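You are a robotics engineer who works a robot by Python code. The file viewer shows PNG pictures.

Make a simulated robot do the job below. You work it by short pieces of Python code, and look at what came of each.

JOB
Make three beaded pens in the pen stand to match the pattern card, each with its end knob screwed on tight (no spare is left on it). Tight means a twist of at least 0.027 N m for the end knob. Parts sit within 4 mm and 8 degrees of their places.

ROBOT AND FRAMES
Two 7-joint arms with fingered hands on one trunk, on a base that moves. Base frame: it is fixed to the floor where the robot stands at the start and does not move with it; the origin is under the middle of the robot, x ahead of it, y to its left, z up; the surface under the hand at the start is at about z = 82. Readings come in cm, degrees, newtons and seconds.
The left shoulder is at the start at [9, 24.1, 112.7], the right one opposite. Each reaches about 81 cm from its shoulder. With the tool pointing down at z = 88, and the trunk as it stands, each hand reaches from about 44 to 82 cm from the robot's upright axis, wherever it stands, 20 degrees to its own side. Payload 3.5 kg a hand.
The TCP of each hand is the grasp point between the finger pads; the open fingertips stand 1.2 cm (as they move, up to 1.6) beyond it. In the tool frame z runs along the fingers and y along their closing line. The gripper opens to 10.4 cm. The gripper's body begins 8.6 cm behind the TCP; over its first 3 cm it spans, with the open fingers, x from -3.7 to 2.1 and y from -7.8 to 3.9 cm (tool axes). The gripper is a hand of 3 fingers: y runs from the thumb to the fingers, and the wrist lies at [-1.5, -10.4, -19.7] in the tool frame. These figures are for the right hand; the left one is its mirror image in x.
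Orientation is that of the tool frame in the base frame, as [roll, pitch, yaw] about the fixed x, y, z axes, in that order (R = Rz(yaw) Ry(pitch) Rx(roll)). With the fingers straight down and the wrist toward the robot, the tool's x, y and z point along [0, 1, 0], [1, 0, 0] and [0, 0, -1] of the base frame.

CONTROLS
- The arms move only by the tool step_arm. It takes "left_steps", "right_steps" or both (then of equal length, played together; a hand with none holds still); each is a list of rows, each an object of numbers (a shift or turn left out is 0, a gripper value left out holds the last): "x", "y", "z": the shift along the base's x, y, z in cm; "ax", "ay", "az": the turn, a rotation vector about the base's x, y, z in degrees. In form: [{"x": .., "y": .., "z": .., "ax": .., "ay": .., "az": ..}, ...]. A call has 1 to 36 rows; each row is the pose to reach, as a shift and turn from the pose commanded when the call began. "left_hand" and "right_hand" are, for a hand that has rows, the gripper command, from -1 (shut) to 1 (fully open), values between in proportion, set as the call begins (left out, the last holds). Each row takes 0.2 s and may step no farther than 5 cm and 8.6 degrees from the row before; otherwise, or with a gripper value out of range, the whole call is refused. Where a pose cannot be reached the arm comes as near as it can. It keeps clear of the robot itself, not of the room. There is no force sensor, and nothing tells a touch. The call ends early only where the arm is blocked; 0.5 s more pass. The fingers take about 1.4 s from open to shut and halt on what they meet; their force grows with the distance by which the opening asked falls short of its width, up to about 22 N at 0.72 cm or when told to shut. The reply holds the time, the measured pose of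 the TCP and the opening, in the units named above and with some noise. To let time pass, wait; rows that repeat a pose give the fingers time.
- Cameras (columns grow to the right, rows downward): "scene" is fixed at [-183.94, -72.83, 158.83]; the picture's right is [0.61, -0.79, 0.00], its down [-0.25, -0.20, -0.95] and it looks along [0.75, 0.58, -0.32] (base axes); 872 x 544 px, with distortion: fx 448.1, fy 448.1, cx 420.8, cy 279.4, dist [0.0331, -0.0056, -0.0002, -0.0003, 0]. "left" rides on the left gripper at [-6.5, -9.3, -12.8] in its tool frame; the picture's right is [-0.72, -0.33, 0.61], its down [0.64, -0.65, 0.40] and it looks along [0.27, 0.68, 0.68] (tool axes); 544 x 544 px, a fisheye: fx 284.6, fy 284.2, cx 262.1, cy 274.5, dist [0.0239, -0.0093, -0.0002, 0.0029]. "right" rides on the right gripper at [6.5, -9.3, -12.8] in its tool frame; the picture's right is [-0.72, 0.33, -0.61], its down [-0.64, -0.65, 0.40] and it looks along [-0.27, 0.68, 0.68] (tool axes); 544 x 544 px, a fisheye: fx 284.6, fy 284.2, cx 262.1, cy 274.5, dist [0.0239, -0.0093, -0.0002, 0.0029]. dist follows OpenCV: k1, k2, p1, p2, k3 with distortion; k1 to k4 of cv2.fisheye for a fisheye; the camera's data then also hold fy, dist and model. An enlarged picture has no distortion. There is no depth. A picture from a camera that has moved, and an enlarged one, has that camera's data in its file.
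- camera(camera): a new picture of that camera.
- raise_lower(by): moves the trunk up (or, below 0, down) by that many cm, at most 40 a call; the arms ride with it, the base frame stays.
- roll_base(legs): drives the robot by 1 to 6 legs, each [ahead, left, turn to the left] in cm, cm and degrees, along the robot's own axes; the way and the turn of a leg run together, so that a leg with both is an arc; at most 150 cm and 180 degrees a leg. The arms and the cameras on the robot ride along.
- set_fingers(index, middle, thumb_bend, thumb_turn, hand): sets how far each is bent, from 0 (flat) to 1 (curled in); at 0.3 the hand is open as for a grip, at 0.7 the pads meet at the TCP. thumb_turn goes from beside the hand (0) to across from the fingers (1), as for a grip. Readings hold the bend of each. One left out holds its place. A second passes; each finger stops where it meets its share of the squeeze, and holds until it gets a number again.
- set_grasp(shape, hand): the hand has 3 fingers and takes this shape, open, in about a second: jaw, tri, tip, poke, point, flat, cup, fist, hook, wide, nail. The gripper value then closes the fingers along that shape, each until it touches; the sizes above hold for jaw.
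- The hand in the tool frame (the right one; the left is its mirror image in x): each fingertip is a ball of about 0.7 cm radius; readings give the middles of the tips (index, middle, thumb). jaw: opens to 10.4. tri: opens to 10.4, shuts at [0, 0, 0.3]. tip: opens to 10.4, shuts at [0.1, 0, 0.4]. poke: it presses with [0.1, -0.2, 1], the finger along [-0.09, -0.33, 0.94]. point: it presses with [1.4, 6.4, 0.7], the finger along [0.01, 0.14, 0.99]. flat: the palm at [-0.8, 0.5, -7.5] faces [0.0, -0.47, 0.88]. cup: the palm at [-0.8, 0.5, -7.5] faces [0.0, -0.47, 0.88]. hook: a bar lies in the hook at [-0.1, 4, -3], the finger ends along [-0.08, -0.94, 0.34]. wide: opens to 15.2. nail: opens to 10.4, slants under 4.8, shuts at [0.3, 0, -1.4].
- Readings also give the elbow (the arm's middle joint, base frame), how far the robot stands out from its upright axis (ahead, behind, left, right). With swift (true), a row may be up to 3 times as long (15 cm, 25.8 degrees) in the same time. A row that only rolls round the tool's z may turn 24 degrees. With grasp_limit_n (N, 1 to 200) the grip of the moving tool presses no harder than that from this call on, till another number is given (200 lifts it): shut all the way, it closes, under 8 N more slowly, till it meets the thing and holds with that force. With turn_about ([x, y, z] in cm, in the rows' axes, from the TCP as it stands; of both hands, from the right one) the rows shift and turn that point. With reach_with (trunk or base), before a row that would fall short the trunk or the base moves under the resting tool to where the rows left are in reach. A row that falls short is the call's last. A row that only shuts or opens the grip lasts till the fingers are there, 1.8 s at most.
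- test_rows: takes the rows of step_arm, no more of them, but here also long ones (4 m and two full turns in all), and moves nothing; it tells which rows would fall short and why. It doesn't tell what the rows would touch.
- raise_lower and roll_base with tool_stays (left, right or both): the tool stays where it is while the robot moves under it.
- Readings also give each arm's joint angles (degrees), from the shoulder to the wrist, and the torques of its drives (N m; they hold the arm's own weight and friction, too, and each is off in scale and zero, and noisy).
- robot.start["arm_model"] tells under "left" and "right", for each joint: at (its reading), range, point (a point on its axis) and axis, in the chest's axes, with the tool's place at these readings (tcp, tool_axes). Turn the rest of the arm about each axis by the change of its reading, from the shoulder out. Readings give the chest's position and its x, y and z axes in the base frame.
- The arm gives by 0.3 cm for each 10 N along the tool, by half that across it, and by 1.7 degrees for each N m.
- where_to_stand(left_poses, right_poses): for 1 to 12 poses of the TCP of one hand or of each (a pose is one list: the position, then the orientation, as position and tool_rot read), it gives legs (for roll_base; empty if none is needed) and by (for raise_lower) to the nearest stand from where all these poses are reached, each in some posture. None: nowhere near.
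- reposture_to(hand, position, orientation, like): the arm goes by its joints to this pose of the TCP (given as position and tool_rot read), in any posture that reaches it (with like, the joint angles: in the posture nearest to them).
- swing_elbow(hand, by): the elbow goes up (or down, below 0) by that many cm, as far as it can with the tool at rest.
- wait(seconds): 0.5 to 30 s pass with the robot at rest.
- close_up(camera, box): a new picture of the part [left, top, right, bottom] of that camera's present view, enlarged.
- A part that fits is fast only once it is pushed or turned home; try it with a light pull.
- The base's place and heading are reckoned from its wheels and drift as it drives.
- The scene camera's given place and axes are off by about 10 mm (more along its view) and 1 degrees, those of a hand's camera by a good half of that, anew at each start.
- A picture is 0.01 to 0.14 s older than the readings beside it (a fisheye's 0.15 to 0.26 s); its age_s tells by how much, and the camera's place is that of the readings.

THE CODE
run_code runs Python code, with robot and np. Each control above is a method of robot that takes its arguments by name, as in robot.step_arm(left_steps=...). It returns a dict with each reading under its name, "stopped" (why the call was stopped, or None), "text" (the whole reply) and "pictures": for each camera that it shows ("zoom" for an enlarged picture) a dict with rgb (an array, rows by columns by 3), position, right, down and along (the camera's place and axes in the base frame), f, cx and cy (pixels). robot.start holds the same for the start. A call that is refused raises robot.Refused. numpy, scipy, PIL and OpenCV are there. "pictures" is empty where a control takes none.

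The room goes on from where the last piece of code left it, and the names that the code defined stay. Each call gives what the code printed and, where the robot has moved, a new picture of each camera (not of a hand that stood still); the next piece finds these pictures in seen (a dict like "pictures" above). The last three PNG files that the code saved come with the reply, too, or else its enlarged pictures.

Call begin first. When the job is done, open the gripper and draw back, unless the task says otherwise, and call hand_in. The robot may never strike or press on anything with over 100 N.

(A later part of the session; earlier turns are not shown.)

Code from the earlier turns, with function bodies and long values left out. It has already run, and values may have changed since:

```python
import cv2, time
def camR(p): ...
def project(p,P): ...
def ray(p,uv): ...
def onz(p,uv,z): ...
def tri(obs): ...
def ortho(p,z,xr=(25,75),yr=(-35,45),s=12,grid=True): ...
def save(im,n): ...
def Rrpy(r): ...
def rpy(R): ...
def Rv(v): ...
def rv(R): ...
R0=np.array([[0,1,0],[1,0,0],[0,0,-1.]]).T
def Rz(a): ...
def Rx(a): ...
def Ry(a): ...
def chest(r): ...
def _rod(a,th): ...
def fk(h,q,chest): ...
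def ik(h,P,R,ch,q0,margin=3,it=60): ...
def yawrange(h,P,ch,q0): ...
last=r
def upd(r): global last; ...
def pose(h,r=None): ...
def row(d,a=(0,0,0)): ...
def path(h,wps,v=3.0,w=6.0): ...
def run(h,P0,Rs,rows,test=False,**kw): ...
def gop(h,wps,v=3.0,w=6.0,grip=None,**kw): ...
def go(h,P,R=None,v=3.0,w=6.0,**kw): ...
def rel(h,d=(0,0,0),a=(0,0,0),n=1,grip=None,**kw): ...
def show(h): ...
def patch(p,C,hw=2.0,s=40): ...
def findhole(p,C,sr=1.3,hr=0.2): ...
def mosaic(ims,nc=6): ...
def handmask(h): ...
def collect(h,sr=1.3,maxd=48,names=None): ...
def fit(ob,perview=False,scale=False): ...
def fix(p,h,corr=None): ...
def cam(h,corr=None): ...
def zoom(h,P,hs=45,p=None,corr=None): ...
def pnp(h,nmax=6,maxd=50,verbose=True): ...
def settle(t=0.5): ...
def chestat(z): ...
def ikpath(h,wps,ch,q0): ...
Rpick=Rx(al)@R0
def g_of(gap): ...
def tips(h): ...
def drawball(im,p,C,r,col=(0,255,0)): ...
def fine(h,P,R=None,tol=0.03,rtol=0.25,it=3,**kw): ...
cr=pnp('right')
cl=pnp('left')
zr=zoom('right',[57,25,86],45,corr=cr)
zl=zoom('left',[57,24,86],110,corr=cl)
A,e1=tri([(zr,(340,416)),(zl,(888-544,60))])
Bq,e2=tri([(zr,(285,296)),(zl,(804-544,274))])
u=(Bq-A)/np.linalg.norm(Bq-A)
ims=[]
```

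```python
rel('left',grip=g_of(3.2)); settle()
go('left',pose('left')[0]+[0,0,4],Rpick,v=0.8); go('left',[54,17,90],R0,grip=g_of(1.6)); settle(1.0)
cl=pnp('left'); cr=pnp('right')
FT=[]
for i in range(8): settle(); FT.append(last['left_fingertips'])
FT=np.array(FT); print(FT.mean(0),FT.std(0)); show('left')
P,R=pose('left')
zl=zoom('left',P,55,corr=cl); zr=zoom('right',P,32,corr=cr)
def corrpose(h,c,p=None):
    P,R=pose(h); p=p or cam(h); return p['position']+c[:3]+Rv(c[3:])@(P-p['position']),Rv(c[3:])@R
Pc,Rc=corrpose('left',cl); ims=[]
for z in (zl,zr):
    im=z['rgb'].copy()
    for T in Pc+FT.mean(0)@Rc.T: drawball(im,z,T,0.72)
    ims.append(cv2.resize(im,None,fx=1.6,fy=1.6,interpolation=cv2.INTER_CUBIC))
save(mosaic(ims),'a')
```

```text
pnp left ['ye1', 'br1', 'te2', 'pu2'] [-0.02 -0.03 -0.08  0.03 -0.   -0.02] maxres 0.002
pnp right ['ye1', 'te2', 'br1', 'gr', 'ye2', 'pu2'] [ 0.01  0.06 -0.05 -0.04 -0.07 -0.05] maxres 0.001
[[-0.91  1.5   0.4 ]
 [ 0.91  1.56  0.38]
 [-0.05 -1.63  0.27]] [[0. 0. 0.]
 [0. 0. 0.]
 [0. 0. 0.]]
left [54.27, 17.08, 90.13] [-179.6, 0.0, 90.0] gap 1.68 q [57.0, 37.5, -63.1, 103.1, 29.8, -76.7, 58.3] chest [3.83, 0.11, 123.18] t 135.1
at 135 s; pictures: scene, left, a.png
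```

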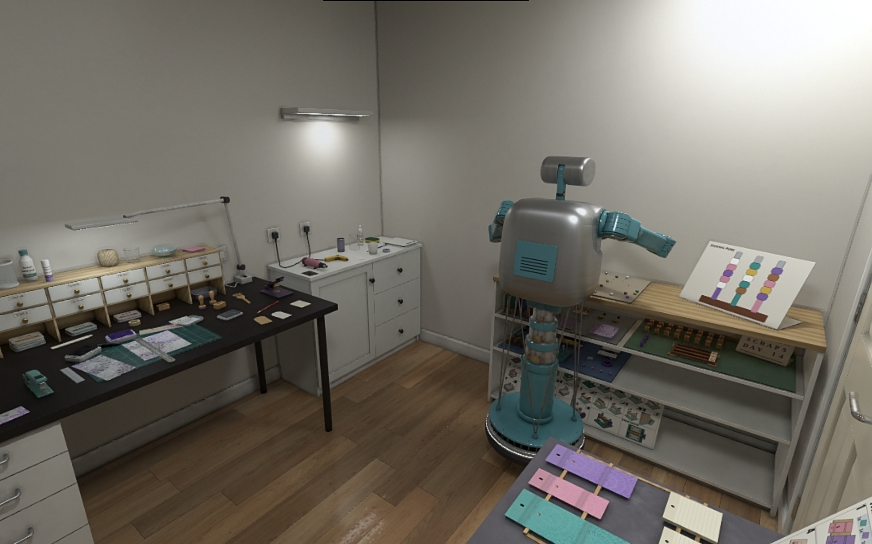

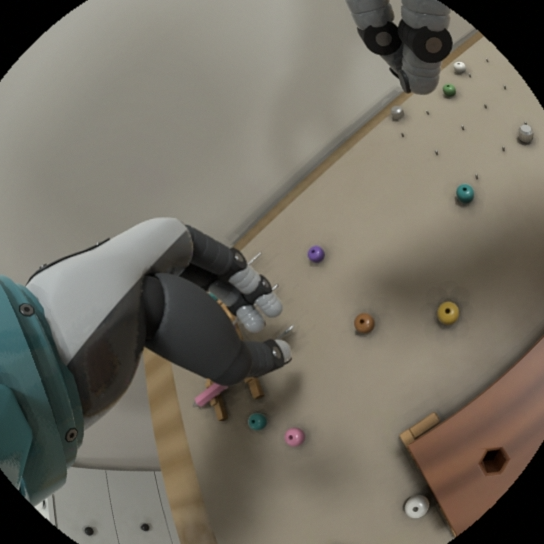

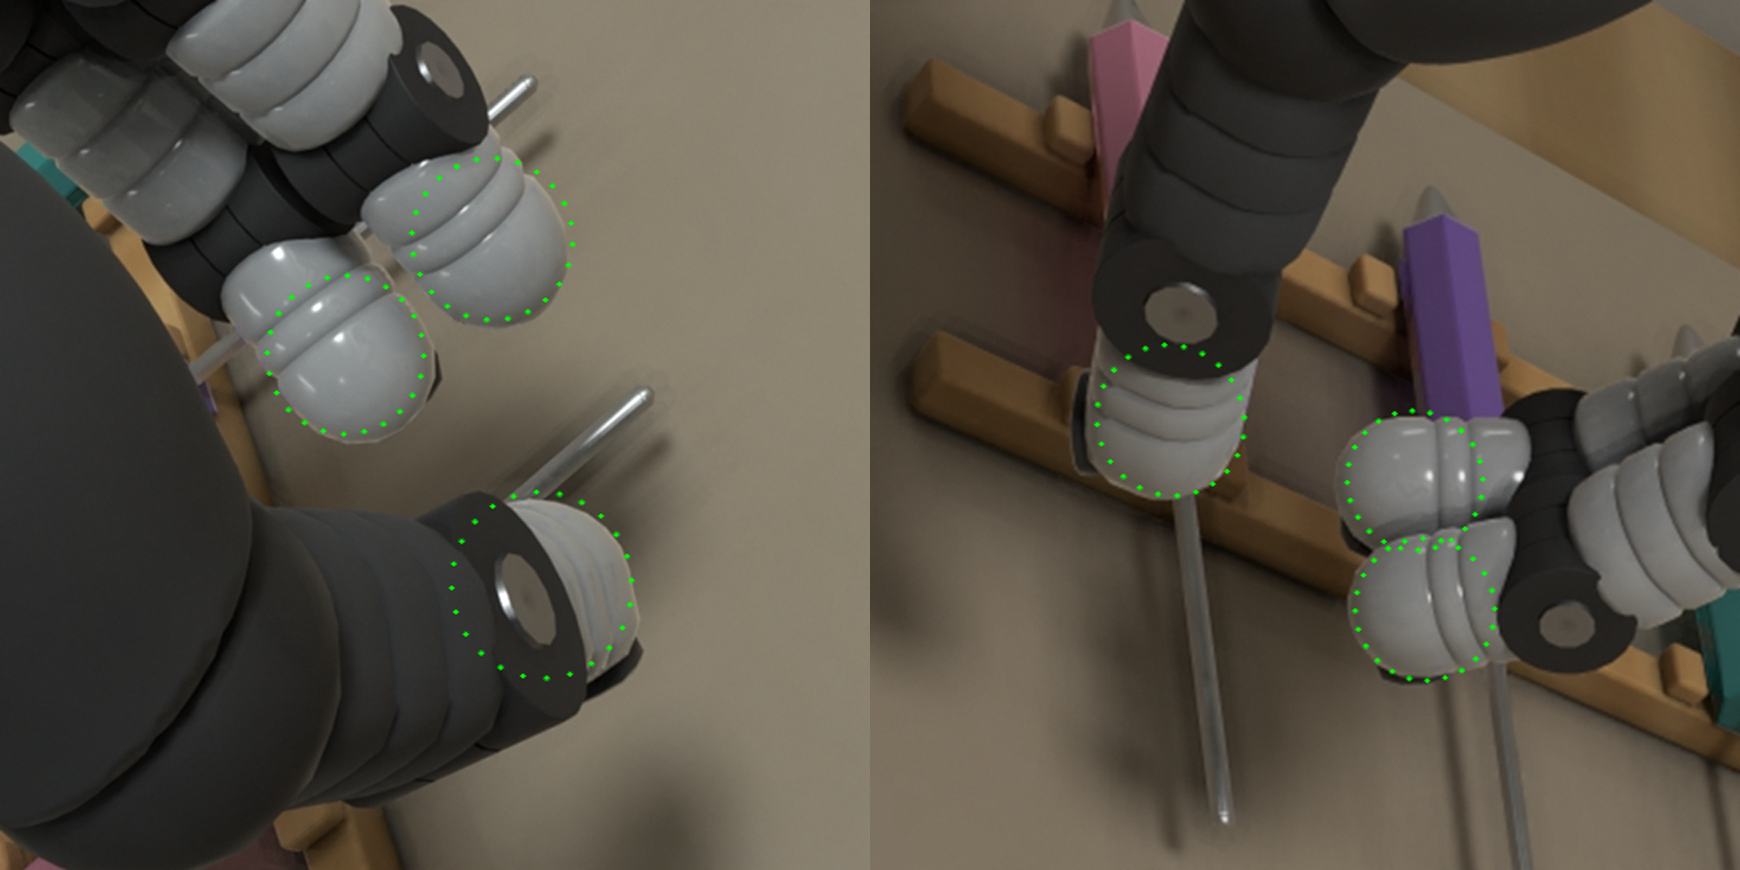

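```python
al=8; Rpick=Rx(al)@Ry(-2)@R0
print('thumb/finger heights',(Rpick@np.array([[-0.87,1.3,0.38],[0.9,1.3,0.38],[-0.03,-1.45,0.27]]).T).T)
go('left',[55,29,92],Rpick,grip=g_of(2.6)); settle(); cl=pnp('left'); cr=pnp('right')
zl=zoom('left',[56.7,25,84],75,corr=cl); zr=zoom('right',[56.7,24,84],35,corr=cr)
save(np.vstack([ortho(zl,84.09,(54,60),(16,34),60),ortho(zr,84.09,(54,60),(16,34),60)]),'a')
```

```text
thumb/finger heights [[ 1.31 -0.81 -0.45]
 [ 1.31  0.94 -0.21]
 [-1.44  0.01 -0.32]]
pnp left ['pi1', 'te1', 'br1', 'pu2'] [ 0.07  0.15 -0.    0.03 -0.08 -0.08] maxres 0.003
pnp right ['ye1', 'te2', 'br1', 'gr', 'ye2', 'pu2'] [ 0.01  0.05 -0.05 -0.04 -0.07 -0.05] maxres 0.002
at 137 s; pictures: scene, left, a.png
```

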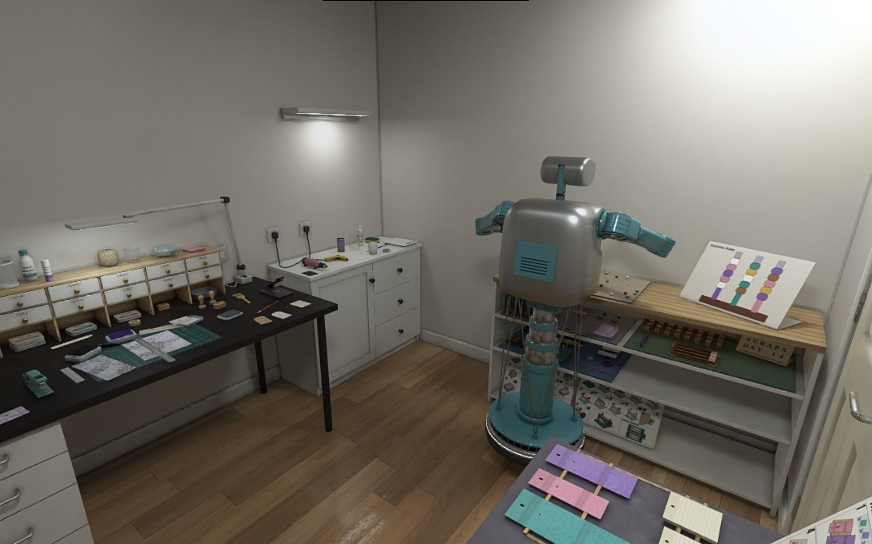

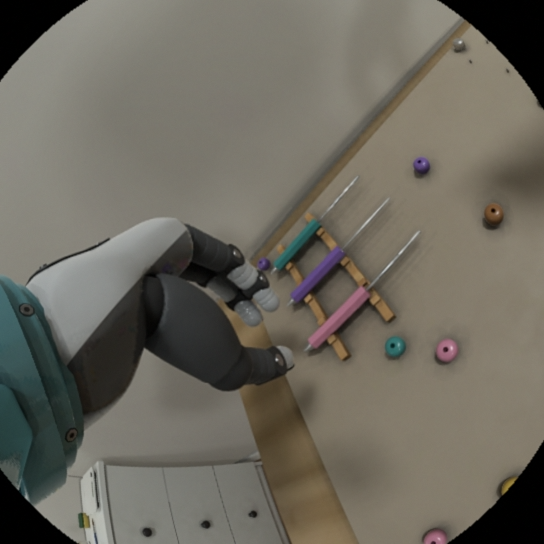

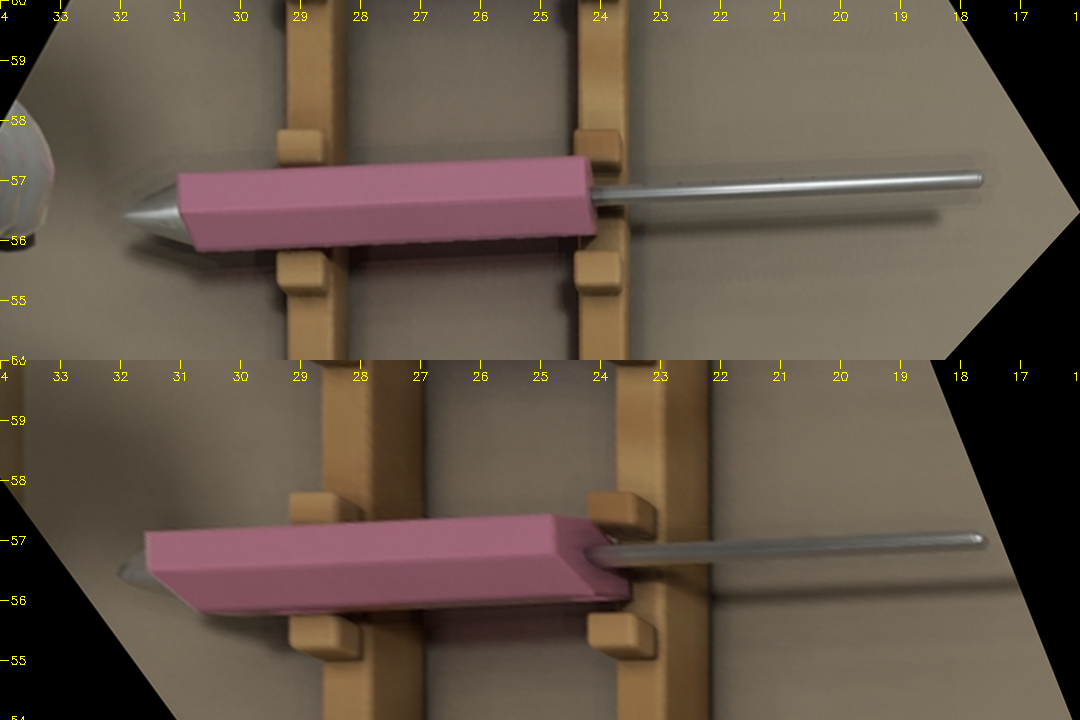

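```python
GC=np.array([0.0,-0.08,0.33])
def servo(h,Xt,Rt,off,tol=0.05,it=4,usepnp=True,nmax=4):
    c=np.zeros(6)
    for i in range(it+1):
        if usepnp: c=pnp(h,nmax,verbose=False)
        P,R=corrpose(h,c); d=np.array(Xt)-(P+R@off); a=rv(Rt@R.T)
        print('  err',d,a,'corr',c)
        if (np.abs(d).max()<tol and np.linalg.norm(a)<0.8) or i==it: break
        if np.linalg.norm(a)<0.8: a=a*0
        rel(h,d,a,max(1,int(np.linalg.norm(d)/0.5+1))); settle()
    return c
Rg=Rz(2.4)@Rpick; Xg=np.array([56.66,26.25,84.12])
go('left',Xg-Rg@GC+[0,0,2.5],Rg,v=1.5); settle()
servo('left',Xg+[0,0,2.5],Rg,GC,it=1)
rel('left',[0,0,-2.5],n=5); settle()
cl=servo('left',Xg,Rg,GC)
rel('left',grip=g_of(1.6)); settle(); print(last['left_fingertips'],last['left_finger_gap'])
save(mosaic([zoom('left',Xg,55)['rgb'],zoom('right',Xg,25)['rgb']]),'a')
```

```text
err [-0.06  0.11  0.16] [ 0.   -0.04  0.  ] corr [ 0.03 -0.08 -0.07  0.   -0.05 -0.02]
  err [ 0.18 -0.03 -0.01] [ 0.   -0.1  -0.05] corr [-0.06  0.11 -0.06  0.   -0.   -0.06]
  err [0.02 0.02 0.09] [-0.06 -0.08 -0.11] corr [-0.04 -0.02 -0.1  -0.04 -0.03  0.  ]
  err [ 0.07 -0.07 -0.25] [ 0.12 -0.06 -0.16] corr [-0.07  0.    0.05 -0.02 -0.03  0.05]
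  err [0.   0.17 0.13] [ 0.1  -0.08 -0.09] corr [ 0.06 -0.02 -0.02  0.   -0.01 -0.03]
  err [ 0.04 -0.13 -0.03] [ 0.1  -0.13 -0.02] corr [-0.01  0.03 -0.06  0.01 -0.06 -0.01]
  err [-0.21 -0.07  0.07] [ 0.09 -0.19  0.04] corr [ 0.11 -0.03  0.1   0.02 -0.   -0.07]
[[-0.92, 1.5, 0.43], [0.75, 1.52, 0.41], [-0.01, -1.71, 0.29]] 1.56
at 147 s; pictures: scene, left, a.png
```

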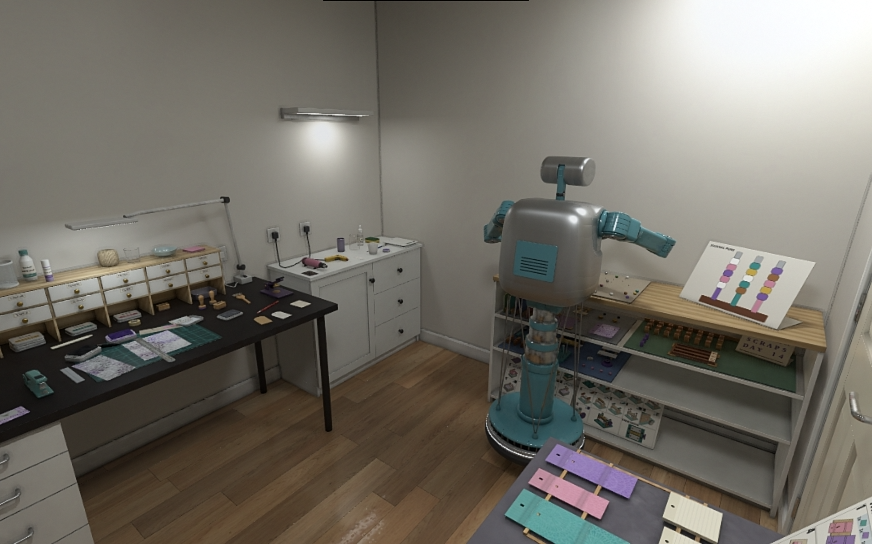

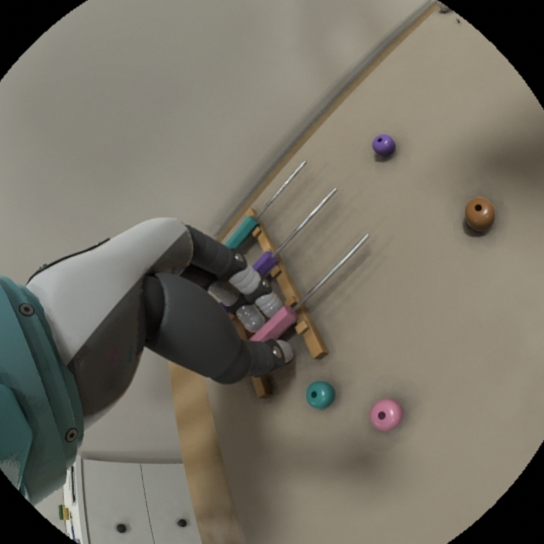

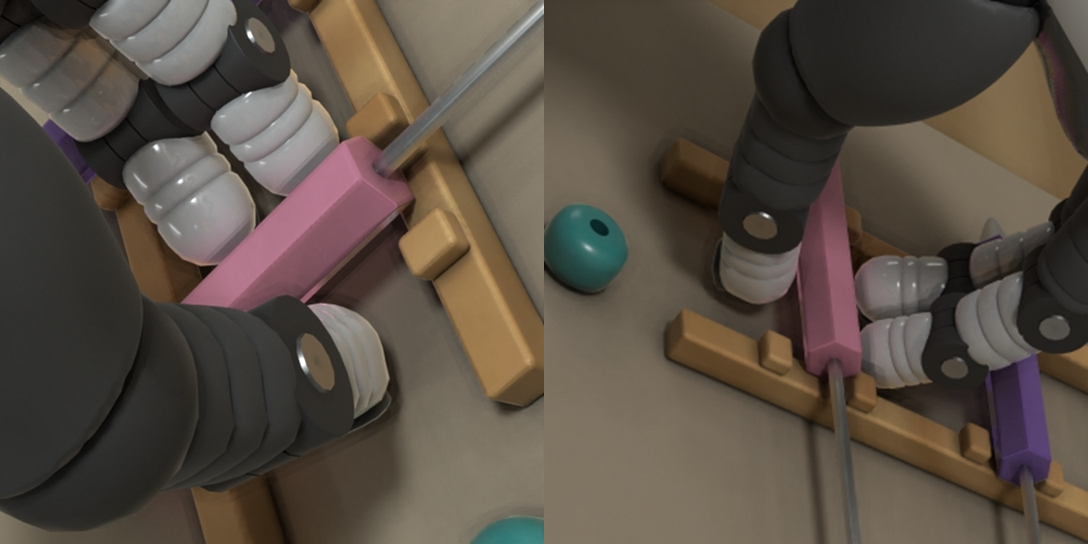

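```python
def truth(h,nmax=4):
    c=pnp(h,nmax,verbose=False); return corrpose(h,c)
T0=truth('right')[0]; M0=pose('right')[0]; cum=np.zeros(3)
for d in [None,(0,0,0),(0,0,0),(0.05,0,0),(0.05,0,0),(0.1,0,0),(0,0.1,0),(0,0,0.1),(-0.2,0,0),(0,-0.1,0),(0,0,-0.1),(0,0,1),(0,0,-1),None]:
    if d is not None: rel('right',d); cum+=d
    m1=pose('right')[0]-M0
    settle(); print(d,'cmd',cum,'read',m1,pose('right')[0]-M0,'true',truth('right')[0]-T0, 'left',last['left_position'])
```

```text
None cmd [0. 0. 0.] read [0. 0. 0.] [0. 0. 0.] true [ 0.    0.   -0.01] left [56.81, 26.31, 84.27]
(0, 0, 0) cmd [0. 0. 0.] read [0. 0. 0.] [0. 0. 0.] true [ 0.    0.   -0.01] left [56.81, 26.31, 84.27]
(0, 0, 0) cmd [0. 0. 0.] read [0. 0. 0.] [0. 0. 0.] true [ 0.    0.   -0.01] left [56.81, 26.31, 84.27]
(0.05, 0, 0) cmd [0.05 0.   0.  ] read [ 0.05 -0.07  0.  ] [ 0.11 -0.17 -0.01] true [ 0.05 -0.17 -0.14] left [56.81, 26.31, 84.27]
(0.05, 0, 0) cmd [0.1 0.  0. ] read [ 0.1  -0.17 -0.02] [ 0.1  -0.17 -0.02] true [ 0.04 -0.18 -0.15] left [56.81, 26.31, 84.27]
(0.1, 0, 0) cmd [0.2 0.  0. ] read [ 0.1  -0.29  0.02] [ 0.12 -0.31  0.02] true [ 0.09 -0.4   0.07] left [56.81, 26.31, 84.27]
(0, 0.1, 0) cmd [0.2 0.1 0. ] read [ 0.17 -0.05  0.03] [ 0.18 -0.05  0.03] true [ 0.09 -0.06  0.08] left [56.81, 26.31, 84.27]
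(0, 0, 0.1) cmd [0.2 0.1 0.1] read [ 0.17 -0.05  0.03] [ 0.17 -0.03  0.05] true [ 0.27 -0.03 -0.01] left [56.81, 26.31, 84.27]
(-0.2, 0, 0) cmd [0.  0.1 0.1] read [-0.03 -0.09  0.21] [-0.02 -0.1   0.19] true [-0.08 -0.01  0.17] left [56.81, 26.31, 84.27]
(0, -0.1, 0) cmd [0.  0.  0.1] read [-0.04 -0.21  0.1 ] [-0.05 -0.21  0.09] true [-0.14 -0.22  0.12] left [56.81, 26.31, 84.27]
(0, 0, -0.1) cmd [0. 0. 0.] read [-0.08 -0.21  0.15] [-0.08 -0.21  0.14] true [-0.13 -0.23  0.13] left [56.81, 26.31, 84.27]
(0, 0, 1) cmd [0. 0. 1.] read [-0.07 -0.28  0.98] [-0.05 -0.28  0.98] true [-0.14 -0.21  1.08] left [56.81, 26.31, 84.27]
(0, 0, -1) cmd [0. 0. 0.] read [-0.18 -0.31  0.13] [-0.2  -0.31  0.14] true [-0.18 -0.24  0.08] left [56.81, 26.31, 84.27]
None cmd [0. 0. 0.] read [-0.2  -0.31  0.14] [-0.2  -0.3   0.14] true [-0.19 -0.23  0.08] left [56.81, 26.31, 84.27]
at 159 s; pictures: scene, 656_zoom.png, 657_zoom.png, 658_zoom.png
```

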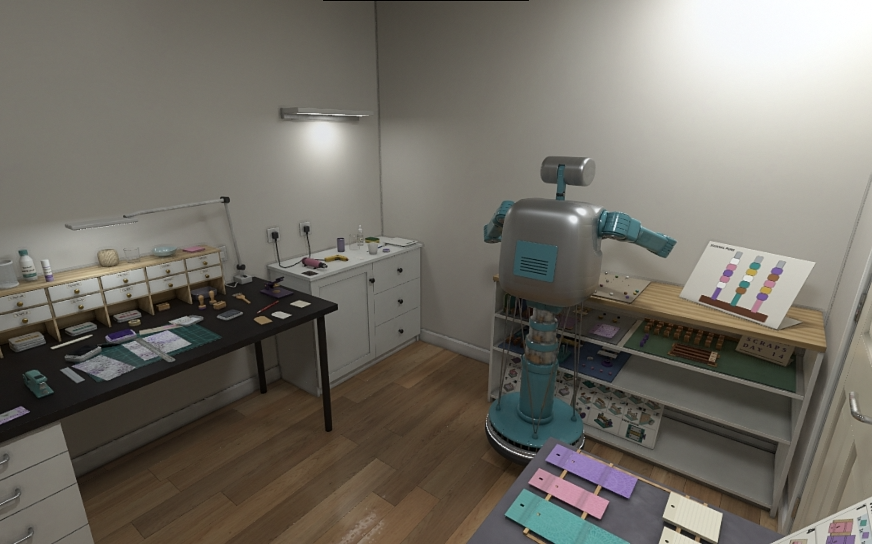

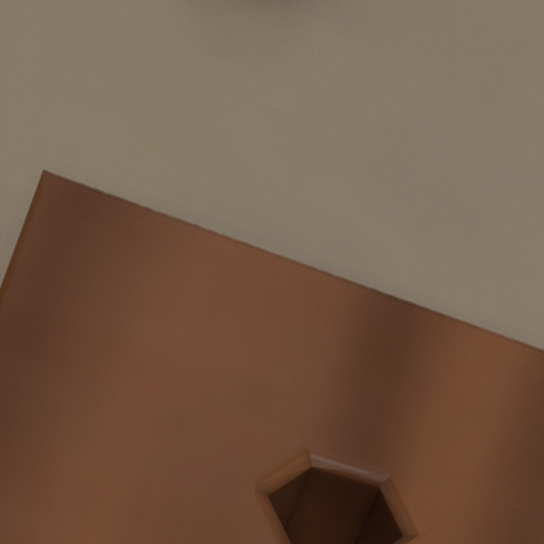

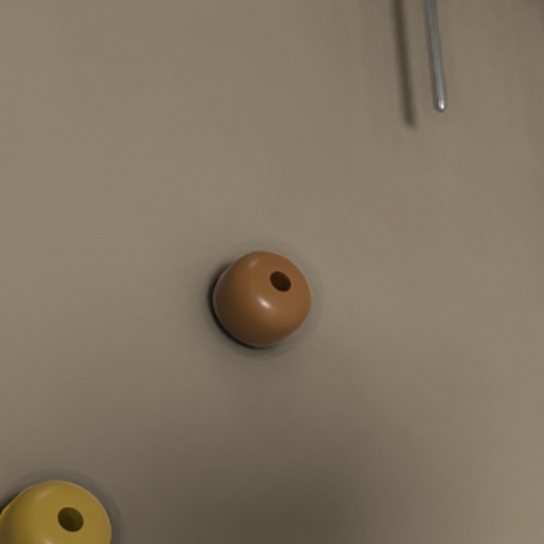

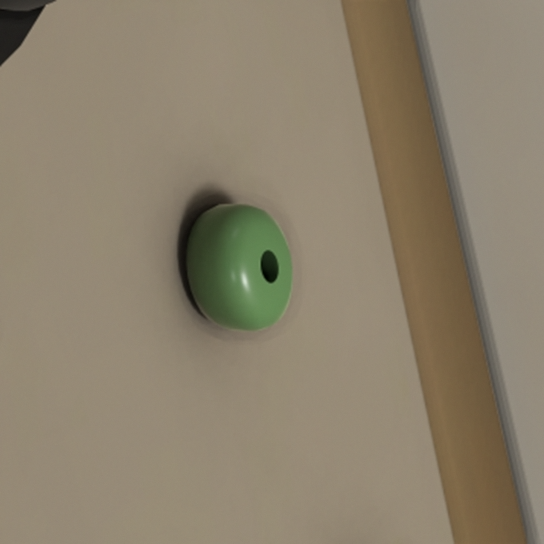

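```python
def rows_rel(h,pts,**kw):
    return upd(robot.step_arm(**{h+'_steps':[row(p) for p in pts]},**kw))
for d in [(0,0,0),(0,0,0),(0,0,0),(0.1,0,0),(0,0.1,0),(-0.1,0,0),(0,-0.1,0)]:
    d=np.array(d); rows_rel('right',[d+[0,0,z] for z in (0.5,1,1,0.75,0.5,0.25,0)]); cum+=d
    settle(); t=truth('right',3)[0]-T0; print('cycle',cum,'read-cmd',pose('right')[0]-M0-cum,'true-cmd',t-cum,last['right_joint angles'])
for i in range(6):
    d=np.array([0,0,-0.25]); rel('right',d); cum+=d
    settle(); t=truth('right',3)[0]-T0; print('down',cum,'read-cmd',pose('right')[0]-M0-cum,'true-cmd',t-cum,last['right_joint angles'])
save(cam('right')['rgb'],'a')
```

```text
cycle [0. 0. 0.] read-cmd [-0.17 -0.27  0.03] true-cmd [-0.26 -0.25 -0.06] [70.1, 30.0, -67.4, 101.6, 65.0, -61.0, 5.8]
cycle [0. 0. 0.] read-cmd [-0.19 -0.24  0.03] true-cmd [-0.28 -0.23 -0.06] [70.0, 29.9, -67.3, 101.7, 64.9, -61.1, 5.8]
cycle [0. 0. 0.] read-cmd [-0.01 -0.12  0.04] true-cmd [ 0.03 -0.09  0.04] [69.9, 29.7, -67.2, 101.5, 64.9, -61.2, 5.8]
cycle [0.1 0.  0. ] read-cmd [-0.05 -0.28  0.12] true-cmd [-0.08 -0.4   0.19] [70.9, 30.2, -68.1, 101.6, 65.5, -60.5, 6.1]
cycle [0.1 0.1 0. ] read-cmd [-0.08 -0.17  0.16] true-cmd [-0.05 -0.22  0.15] [70.9, 29.8, -68.1, 101.4, 65.3, -60.7, 6.1]
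cycle [0.  0.1 0. ] read-cmd [-0.03 -0.29  0.13] true-cmd [ 0.04 -0.33  0.2 ] [70.6, 30.1, -67.9, 101.8, 65.2, -60.8, 6.2]
cycle [0. 0. 0.] read-cmd [-0.22 -0.42  0.03] true-cmd [-0.2  -0.51  0.03] [70.5, 30.3, -67.7, 102.0, 65.3, -60.9, 6.1]
down [ 0.    0.   -0.25] read-cmd [-0.15 -0.23 -0.11] true-cmd [-0.21 -0.2  -0.14] [70.2, 30.2, -67.9, 102.0, 64.9, -60.6, 6.2]
down [ 0.   0.  -0.5] read-cmd [-0.1  -0.17  0.  ] true-cmd [-0.18 -0.26 -0.03] [69.9, 30.0, -68.0, 101.6, 64.6, -60.3, 6.0]
down [ 0.    0.   -0.75] read-cmd [-0.08 -0.21  0.02] true-cmd [-0.06 -0.26 -0.05] [69.7, 30.1, -68.1, 101.4, 64.6, -60.1, 5.7]
down [ 0.  0. -1.] read-cmd [ 0.1  -0.3   0.04] true-cmd [ 0.04 -0.3  -0.05] [69.5, 30.1, -68.2, 101.3, 64.5, -59.8, 5.6]
down [ 0.    0.   -1.25] read-cmd [-0.11 -0.31  0.03] true-cmd [-0.06 -0.2   0.05] [69.2, 30.1, -68.3, 101.2, 64.2, -59.5, 5.5]
down [ 0.   0.  -1.5] read-cmd [-0.01 -0.26  0.08] true-cmd [ 0.04 -0.34  0.15] [68.9, 30.1, -68.4, 101.1, 64.0, -59.3, 5.4]
at 181 s; pictures: scene, right, a.png
```

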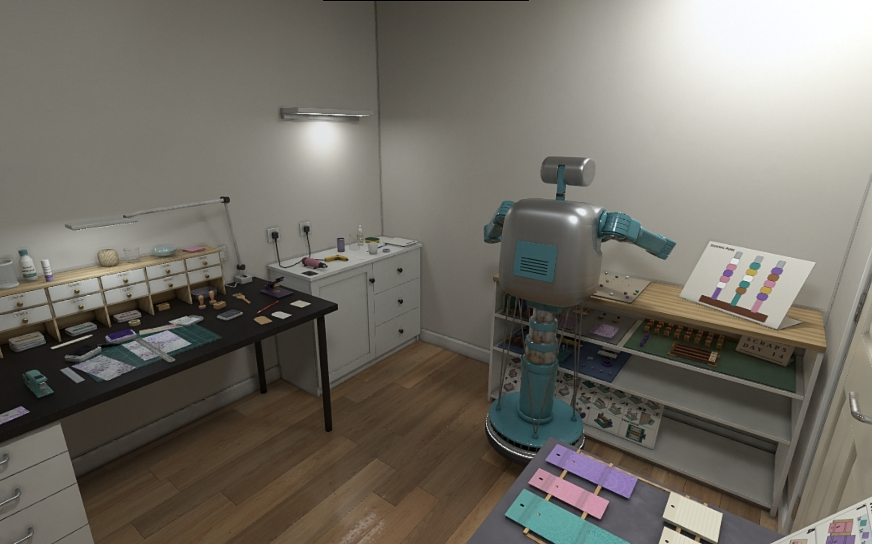

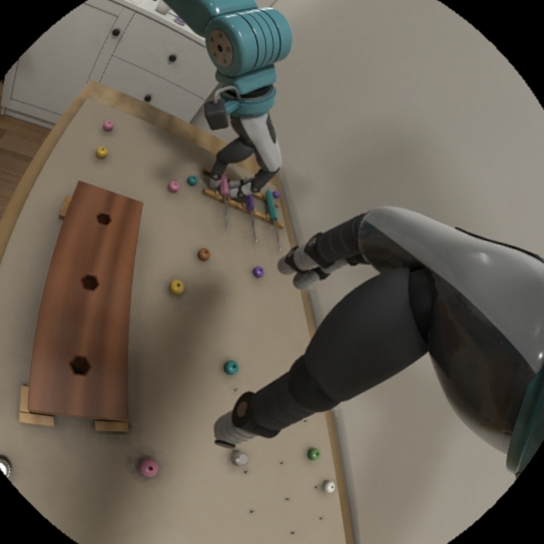

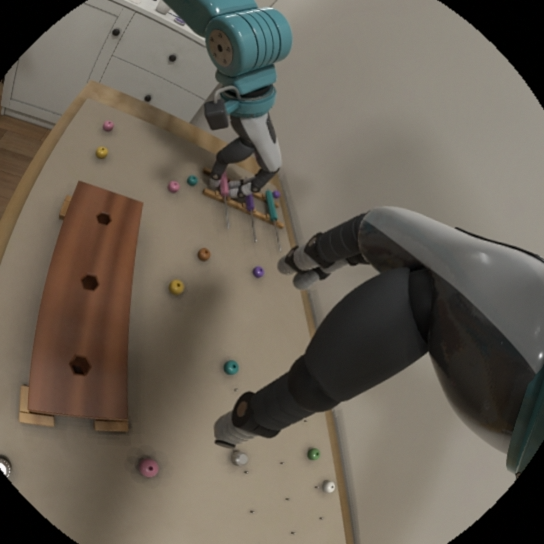

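```python
rng=np.random.default_rng(0)
def servo(h,errfun,tol=(0.07,0.15,0.07),it=10,prior=0.0,verbose=True):
    # errfun() -> wanted shift of the hand; averaging gain, accept a good landing
    cum=np.zeros(3); est=[]
    for i in range(it+1):
        d=errfun(); est.append(cum+d)
        if verbose: print('  err',d)
        if (np.abs(d)<tol).all(): return True,d,np.mean(est,0)-cum
        if i==it: break
        m=np.mean(est,0)-cum
        if np.linalg.norm(m)<0.06: m=m+rng.normal(0,1,3)*0.03
        rel(h,m,n=max(1,int(np.linalg.norm(m)/0.5+1))); cum+=m; settle()
    return False,d,np.mean(est,0)-cum
def ef(h,Xt,off,nmax=4):
    def f():
        P,R=truth(h,nmax); return np.array(Xt)-(P+R@off)
    return f
rel('left',grip=g_of(2.2)); settle()
ok,d,m=servo('left',ef('left',Xg,GC),(0.07,0.2,0.07)); print(ok)
if ok:
    rel('left',grip=g_of(1.6)); z0=zoom('left',Xg,55)
    rel('left',grip=-1,grasp_limit_n=5); settle(); print(last['left_fingertips'],last['left_finger_gap'])
    save(mosaic([z0['rgb'],zoom('left',Xg,55)['rgb'],zoom('right',Xg,25)['rgb']]),'a')
```

```text
err [-0.2  -0.05  0.07]
  err [ 0.1  0.1 -0. ]
  err [ 0.05 -0.1  -0.13]
  err [-0.05  0.18 -0.04]
True
[[-0.92, 1.36, 0.41], [0.77, 1.37, 0.33], [-0.09, -1.05, 0.23]] 1.27
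at 187 s; pictures: scene, a.png
```

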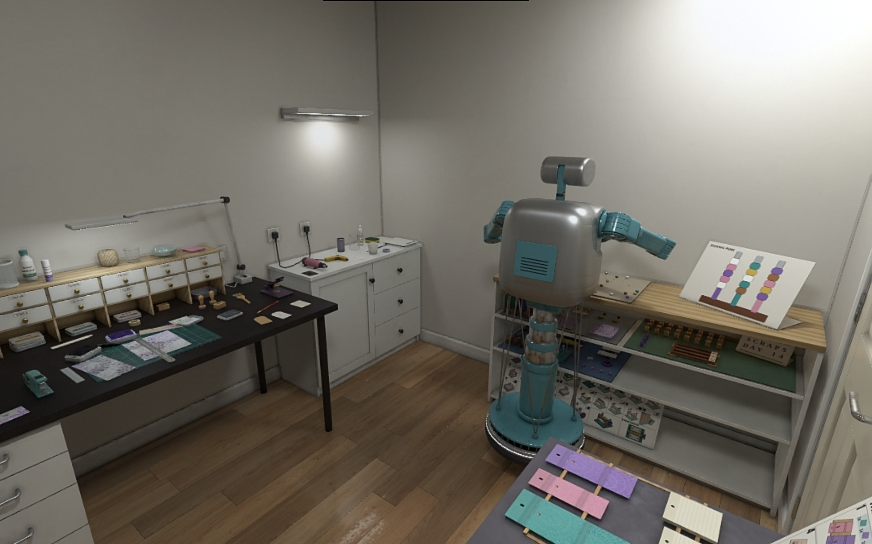

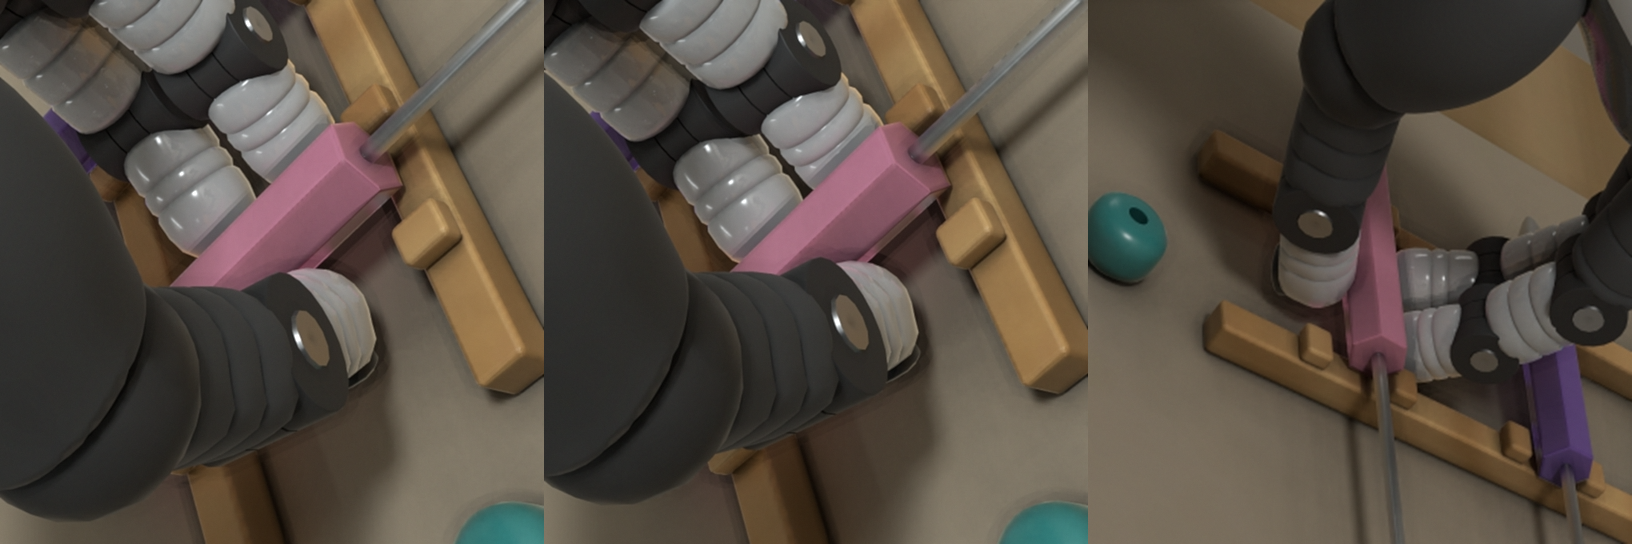

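```python
rel('left',[0,0,2.4],n=4); settle(); print(last['left_fingertips'],last['left_finger_gap'])
a=zoom('left',pose('left')[0],55)['rgb']; b=zoom('right',pose('left')[0],25)['rgb']
settle(3); print(last['left_fingertips'],last['left_finger_gap'])
save(mosaic([a,b,zoom('left',pose('left')[0],55)['rgb']]),'a')
```

```text
[[-0.92, 1.36, 0.41], [0.77, 1.37, 0.33], [-0.09, -1.05, 0.23]] 1.25
[[-0.9, 1.29, 0.32], [0.82, 1.4, 0.38], [-0.16, -1.09, 0.28]] 1.33
at 192 s; pictures: scene, left, a.png
```

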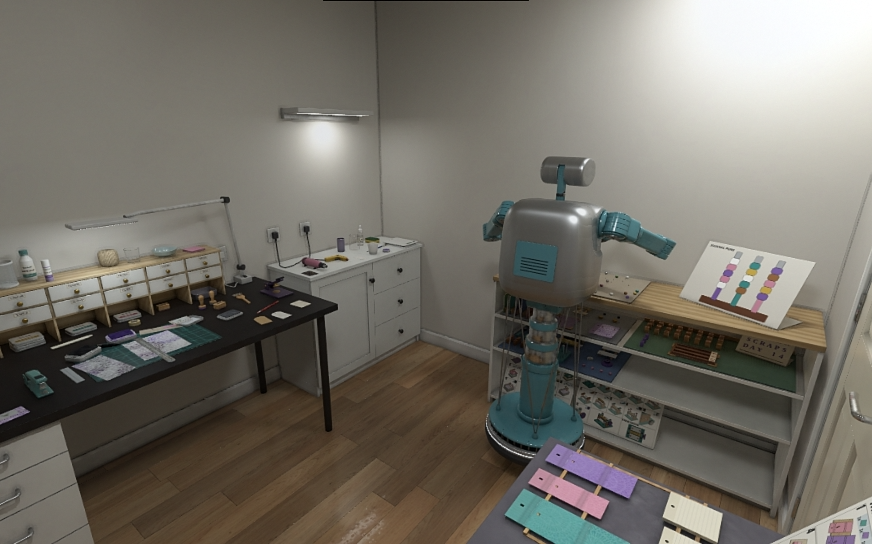

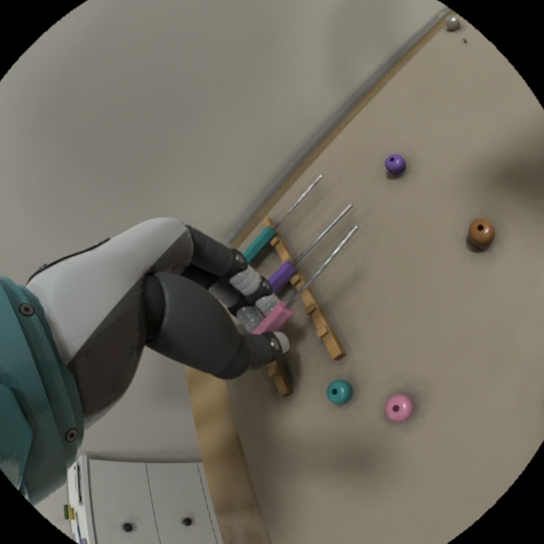

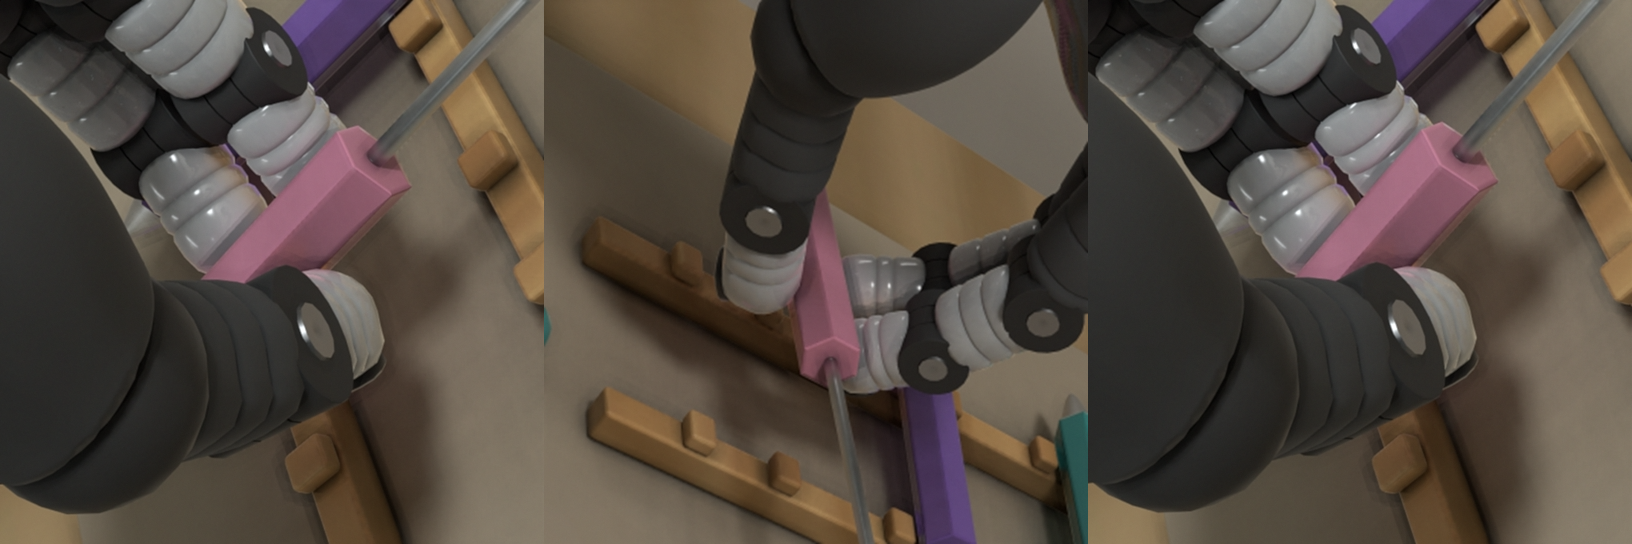

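```python
go('left',[55,24,97],None,v=1.5)
go('right',[54,-16,95],Rz(75)@Ry(-10)@R0); show('right')
Rins=Rx(-90)@Rpick
wps=[([46,14,99],Rins),([40.7,-2.7,97],Rins),([40.7,-2.7,89.5],Rins)]
print(gop('left',wps,test=True))
```

```text
right [53.69, -15.91, 95.27] [169.7, -0.4, 165.6] gap 10.38 q [64.8, 42.4, -59.4, 82.4, 101.4, -61.3, -50.4] chest [3.91, 0.09, 123.14] t 195.6
every row is in reach
left fingertips at the last pose, as now bent (base frame): [[42.0, -2.9, 90.3], [42.1, -2.8, 88.7], [39.7, -2.8, 89.5]]
at 196 s; pictures: scene, right, left
```

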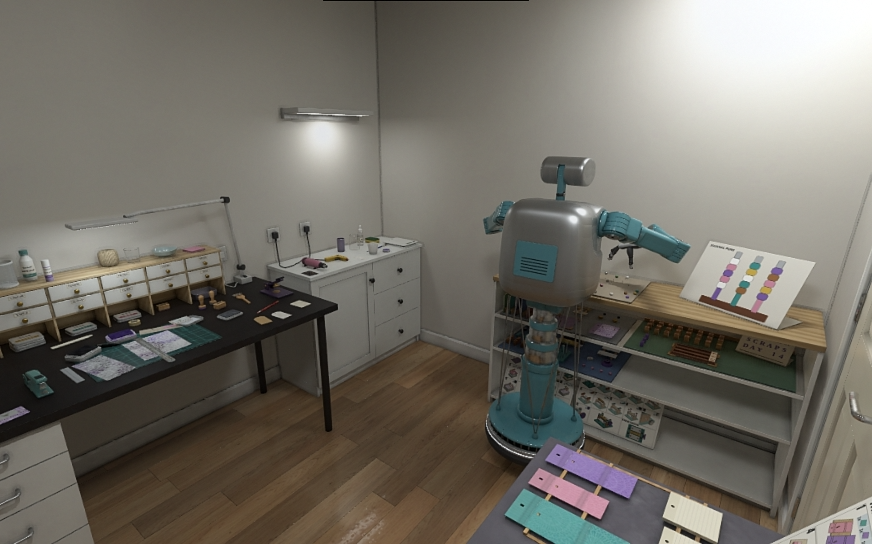

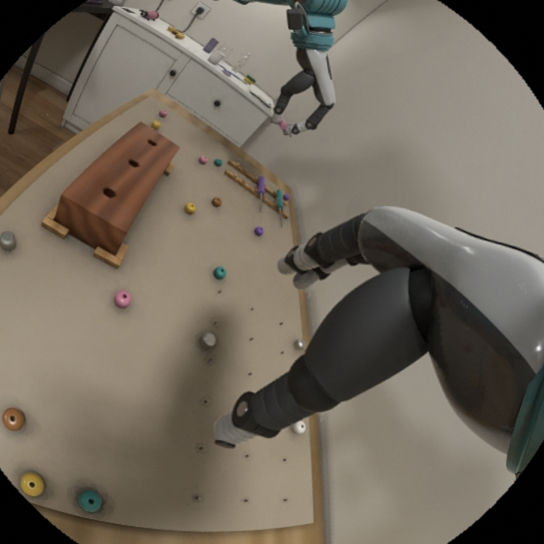

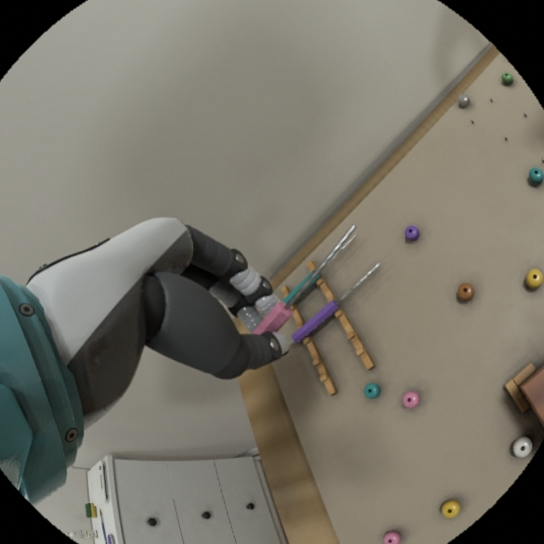

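```python
gop('left',[([46,14,100],Rins)],v=2,w=5); show('left'); print(last['left_elbow'])
go('left',[40.7,-2.4,95],Rins,v=2); settle(); show('left'); print(last['left_elbow'])
cr=pnp('right'); cl=pnp('left')
P=pose('left')[0]
zr=zoom('right',P+[0,0,0.5],105,corr=cr); zl=zoom('left',P+[0,0,3],100,corr=cl)
save(mosaic([cv2.resize(z['rgb'],None,fx=1.6,fy=1.6,interpolation=cv2.INTER_CUBIC) for z in (zl,zr)]),'a')
```

```text
left [45.88, 14.18, 99.9] [178.2, 82.4, 90.6] gap 1.19 q [10.6, 50.5, -24.7, 111.8, 118.1, -19.2, 13.1] chest [3.9, 0.06, 123.14] t 199.8
[10.13, 46.28, 103.03]
left [40.73, -2.46, 95.15] [176.9, 81.8, 88.9] gap 1.14 q [41.4, 42.4, -81.7, 114.3, 123.6, 22.5, 5.5] chest [3.91, 0.07, 123.14] t 202.7
[20.08, 42.19, 103.32]
pnp right ['pi3', 'te2', 'ye1', 'br1', 'pu2'] [-0.08  0.02 -0.1  -0.   -0.12 -0.05] maxres 0.001
pnp left ['pu2', 'pu3'] [-0.24  0.1  -0.17  0.07  0.06 -0.01] maxres 0.0
at 203 s; pictures: scene, left, a.png
```

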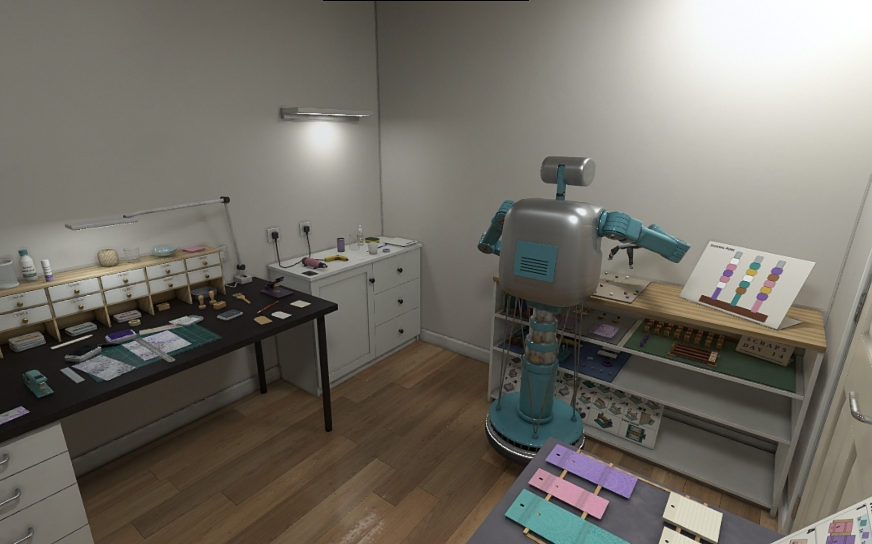

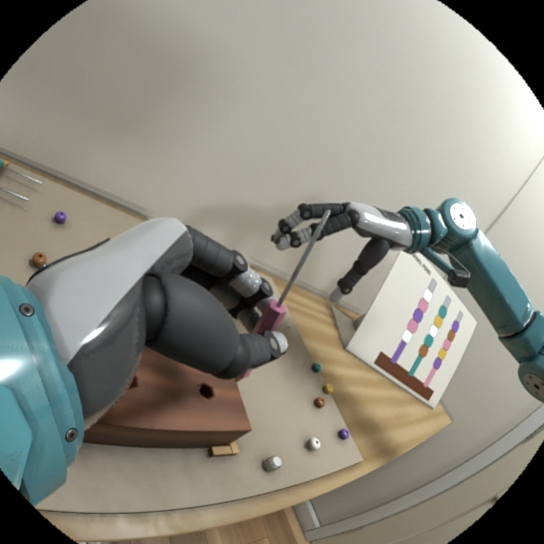

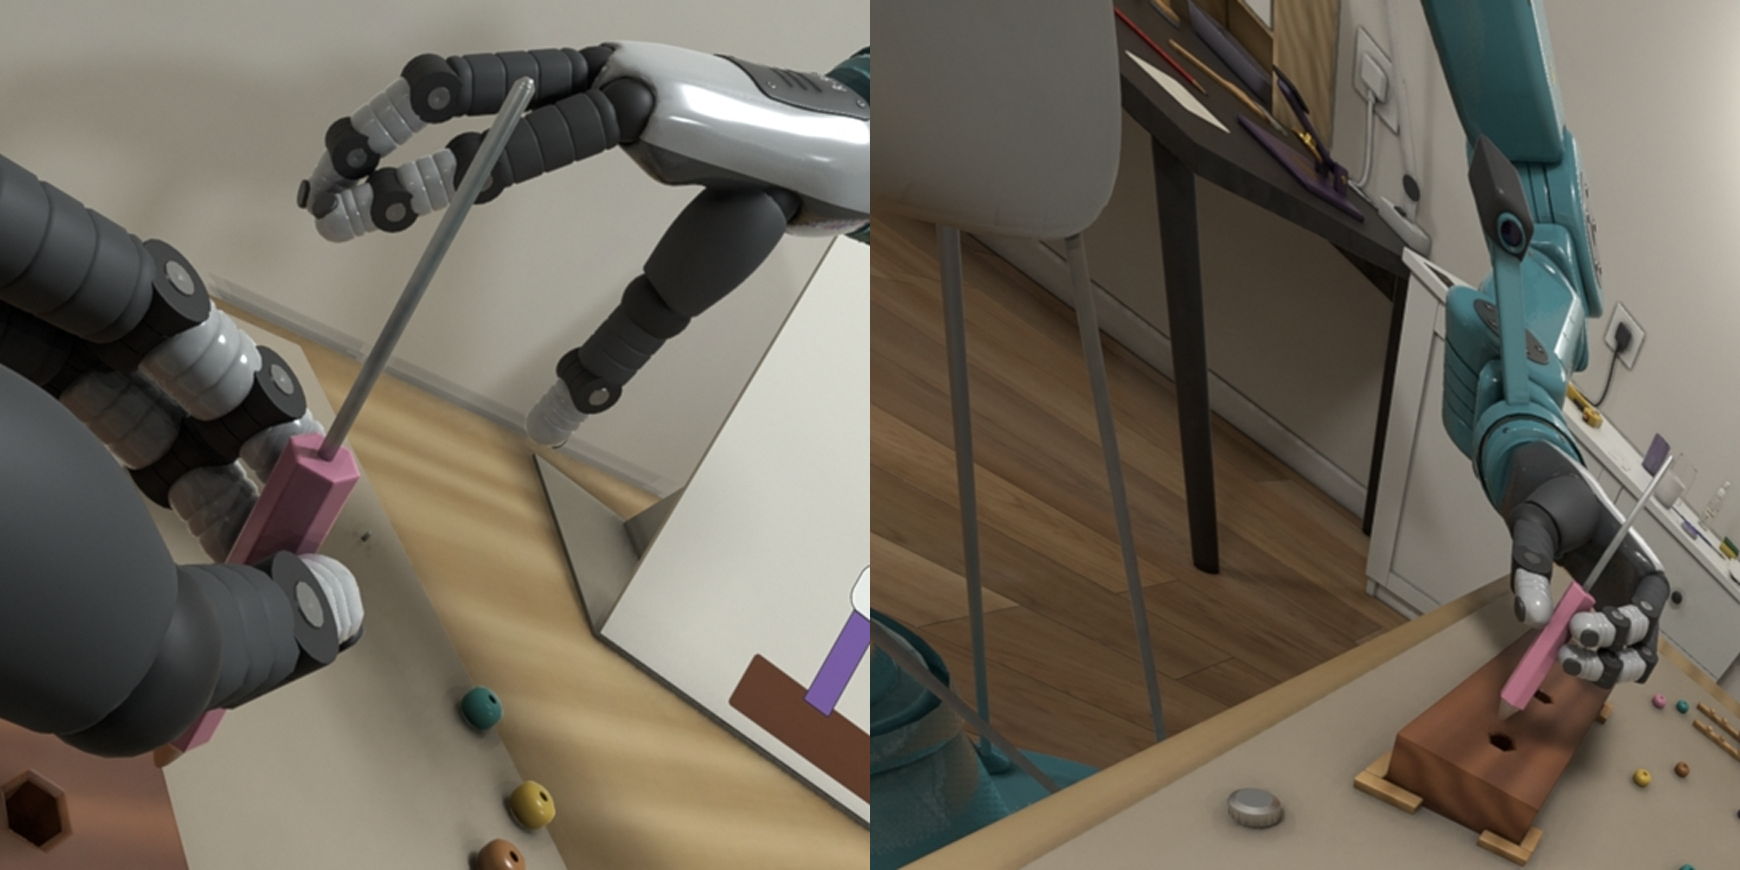

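```python
def up(z,k=1.6):
    q=dict(z); q['rgb']=cv2.resize(z['rgb'],None,fx=k,fy=k,interpolation=cv2.INTER_CUBIC); q['f']=z['f']*k; q['cx']=(z['cx']+.5)*k-.5; q['cy']=(z['cy']+.5)*k-.5
    if 'fy' in q: q['fy']=z['fy']*k
    return q
zl1=up(zl)
zr1=zoom('right',[40.7,-2.7,88.5],28,corr=cr); zr2=zoom('right',[40.7,-2.7,97.5],28,corr=cr); zr3=zoom('right',[40.7,-2.7,103],28,corr=cr)
zl2=zoom('left',[40.7,-2.7,97.2],30,corr=cl); zl3=zoom('left',[40.7,-2.7,88.5],35,corr=cl); zl4=zoom('left',[40.7,-2.7,103],30,corr=cl)
save(mosaic([z['rgb'] for z in (zr1,zr2,zr3,zl3,zl2,zl4)],3),'a')
```

```text
at 203 s; pictures: a.png
```

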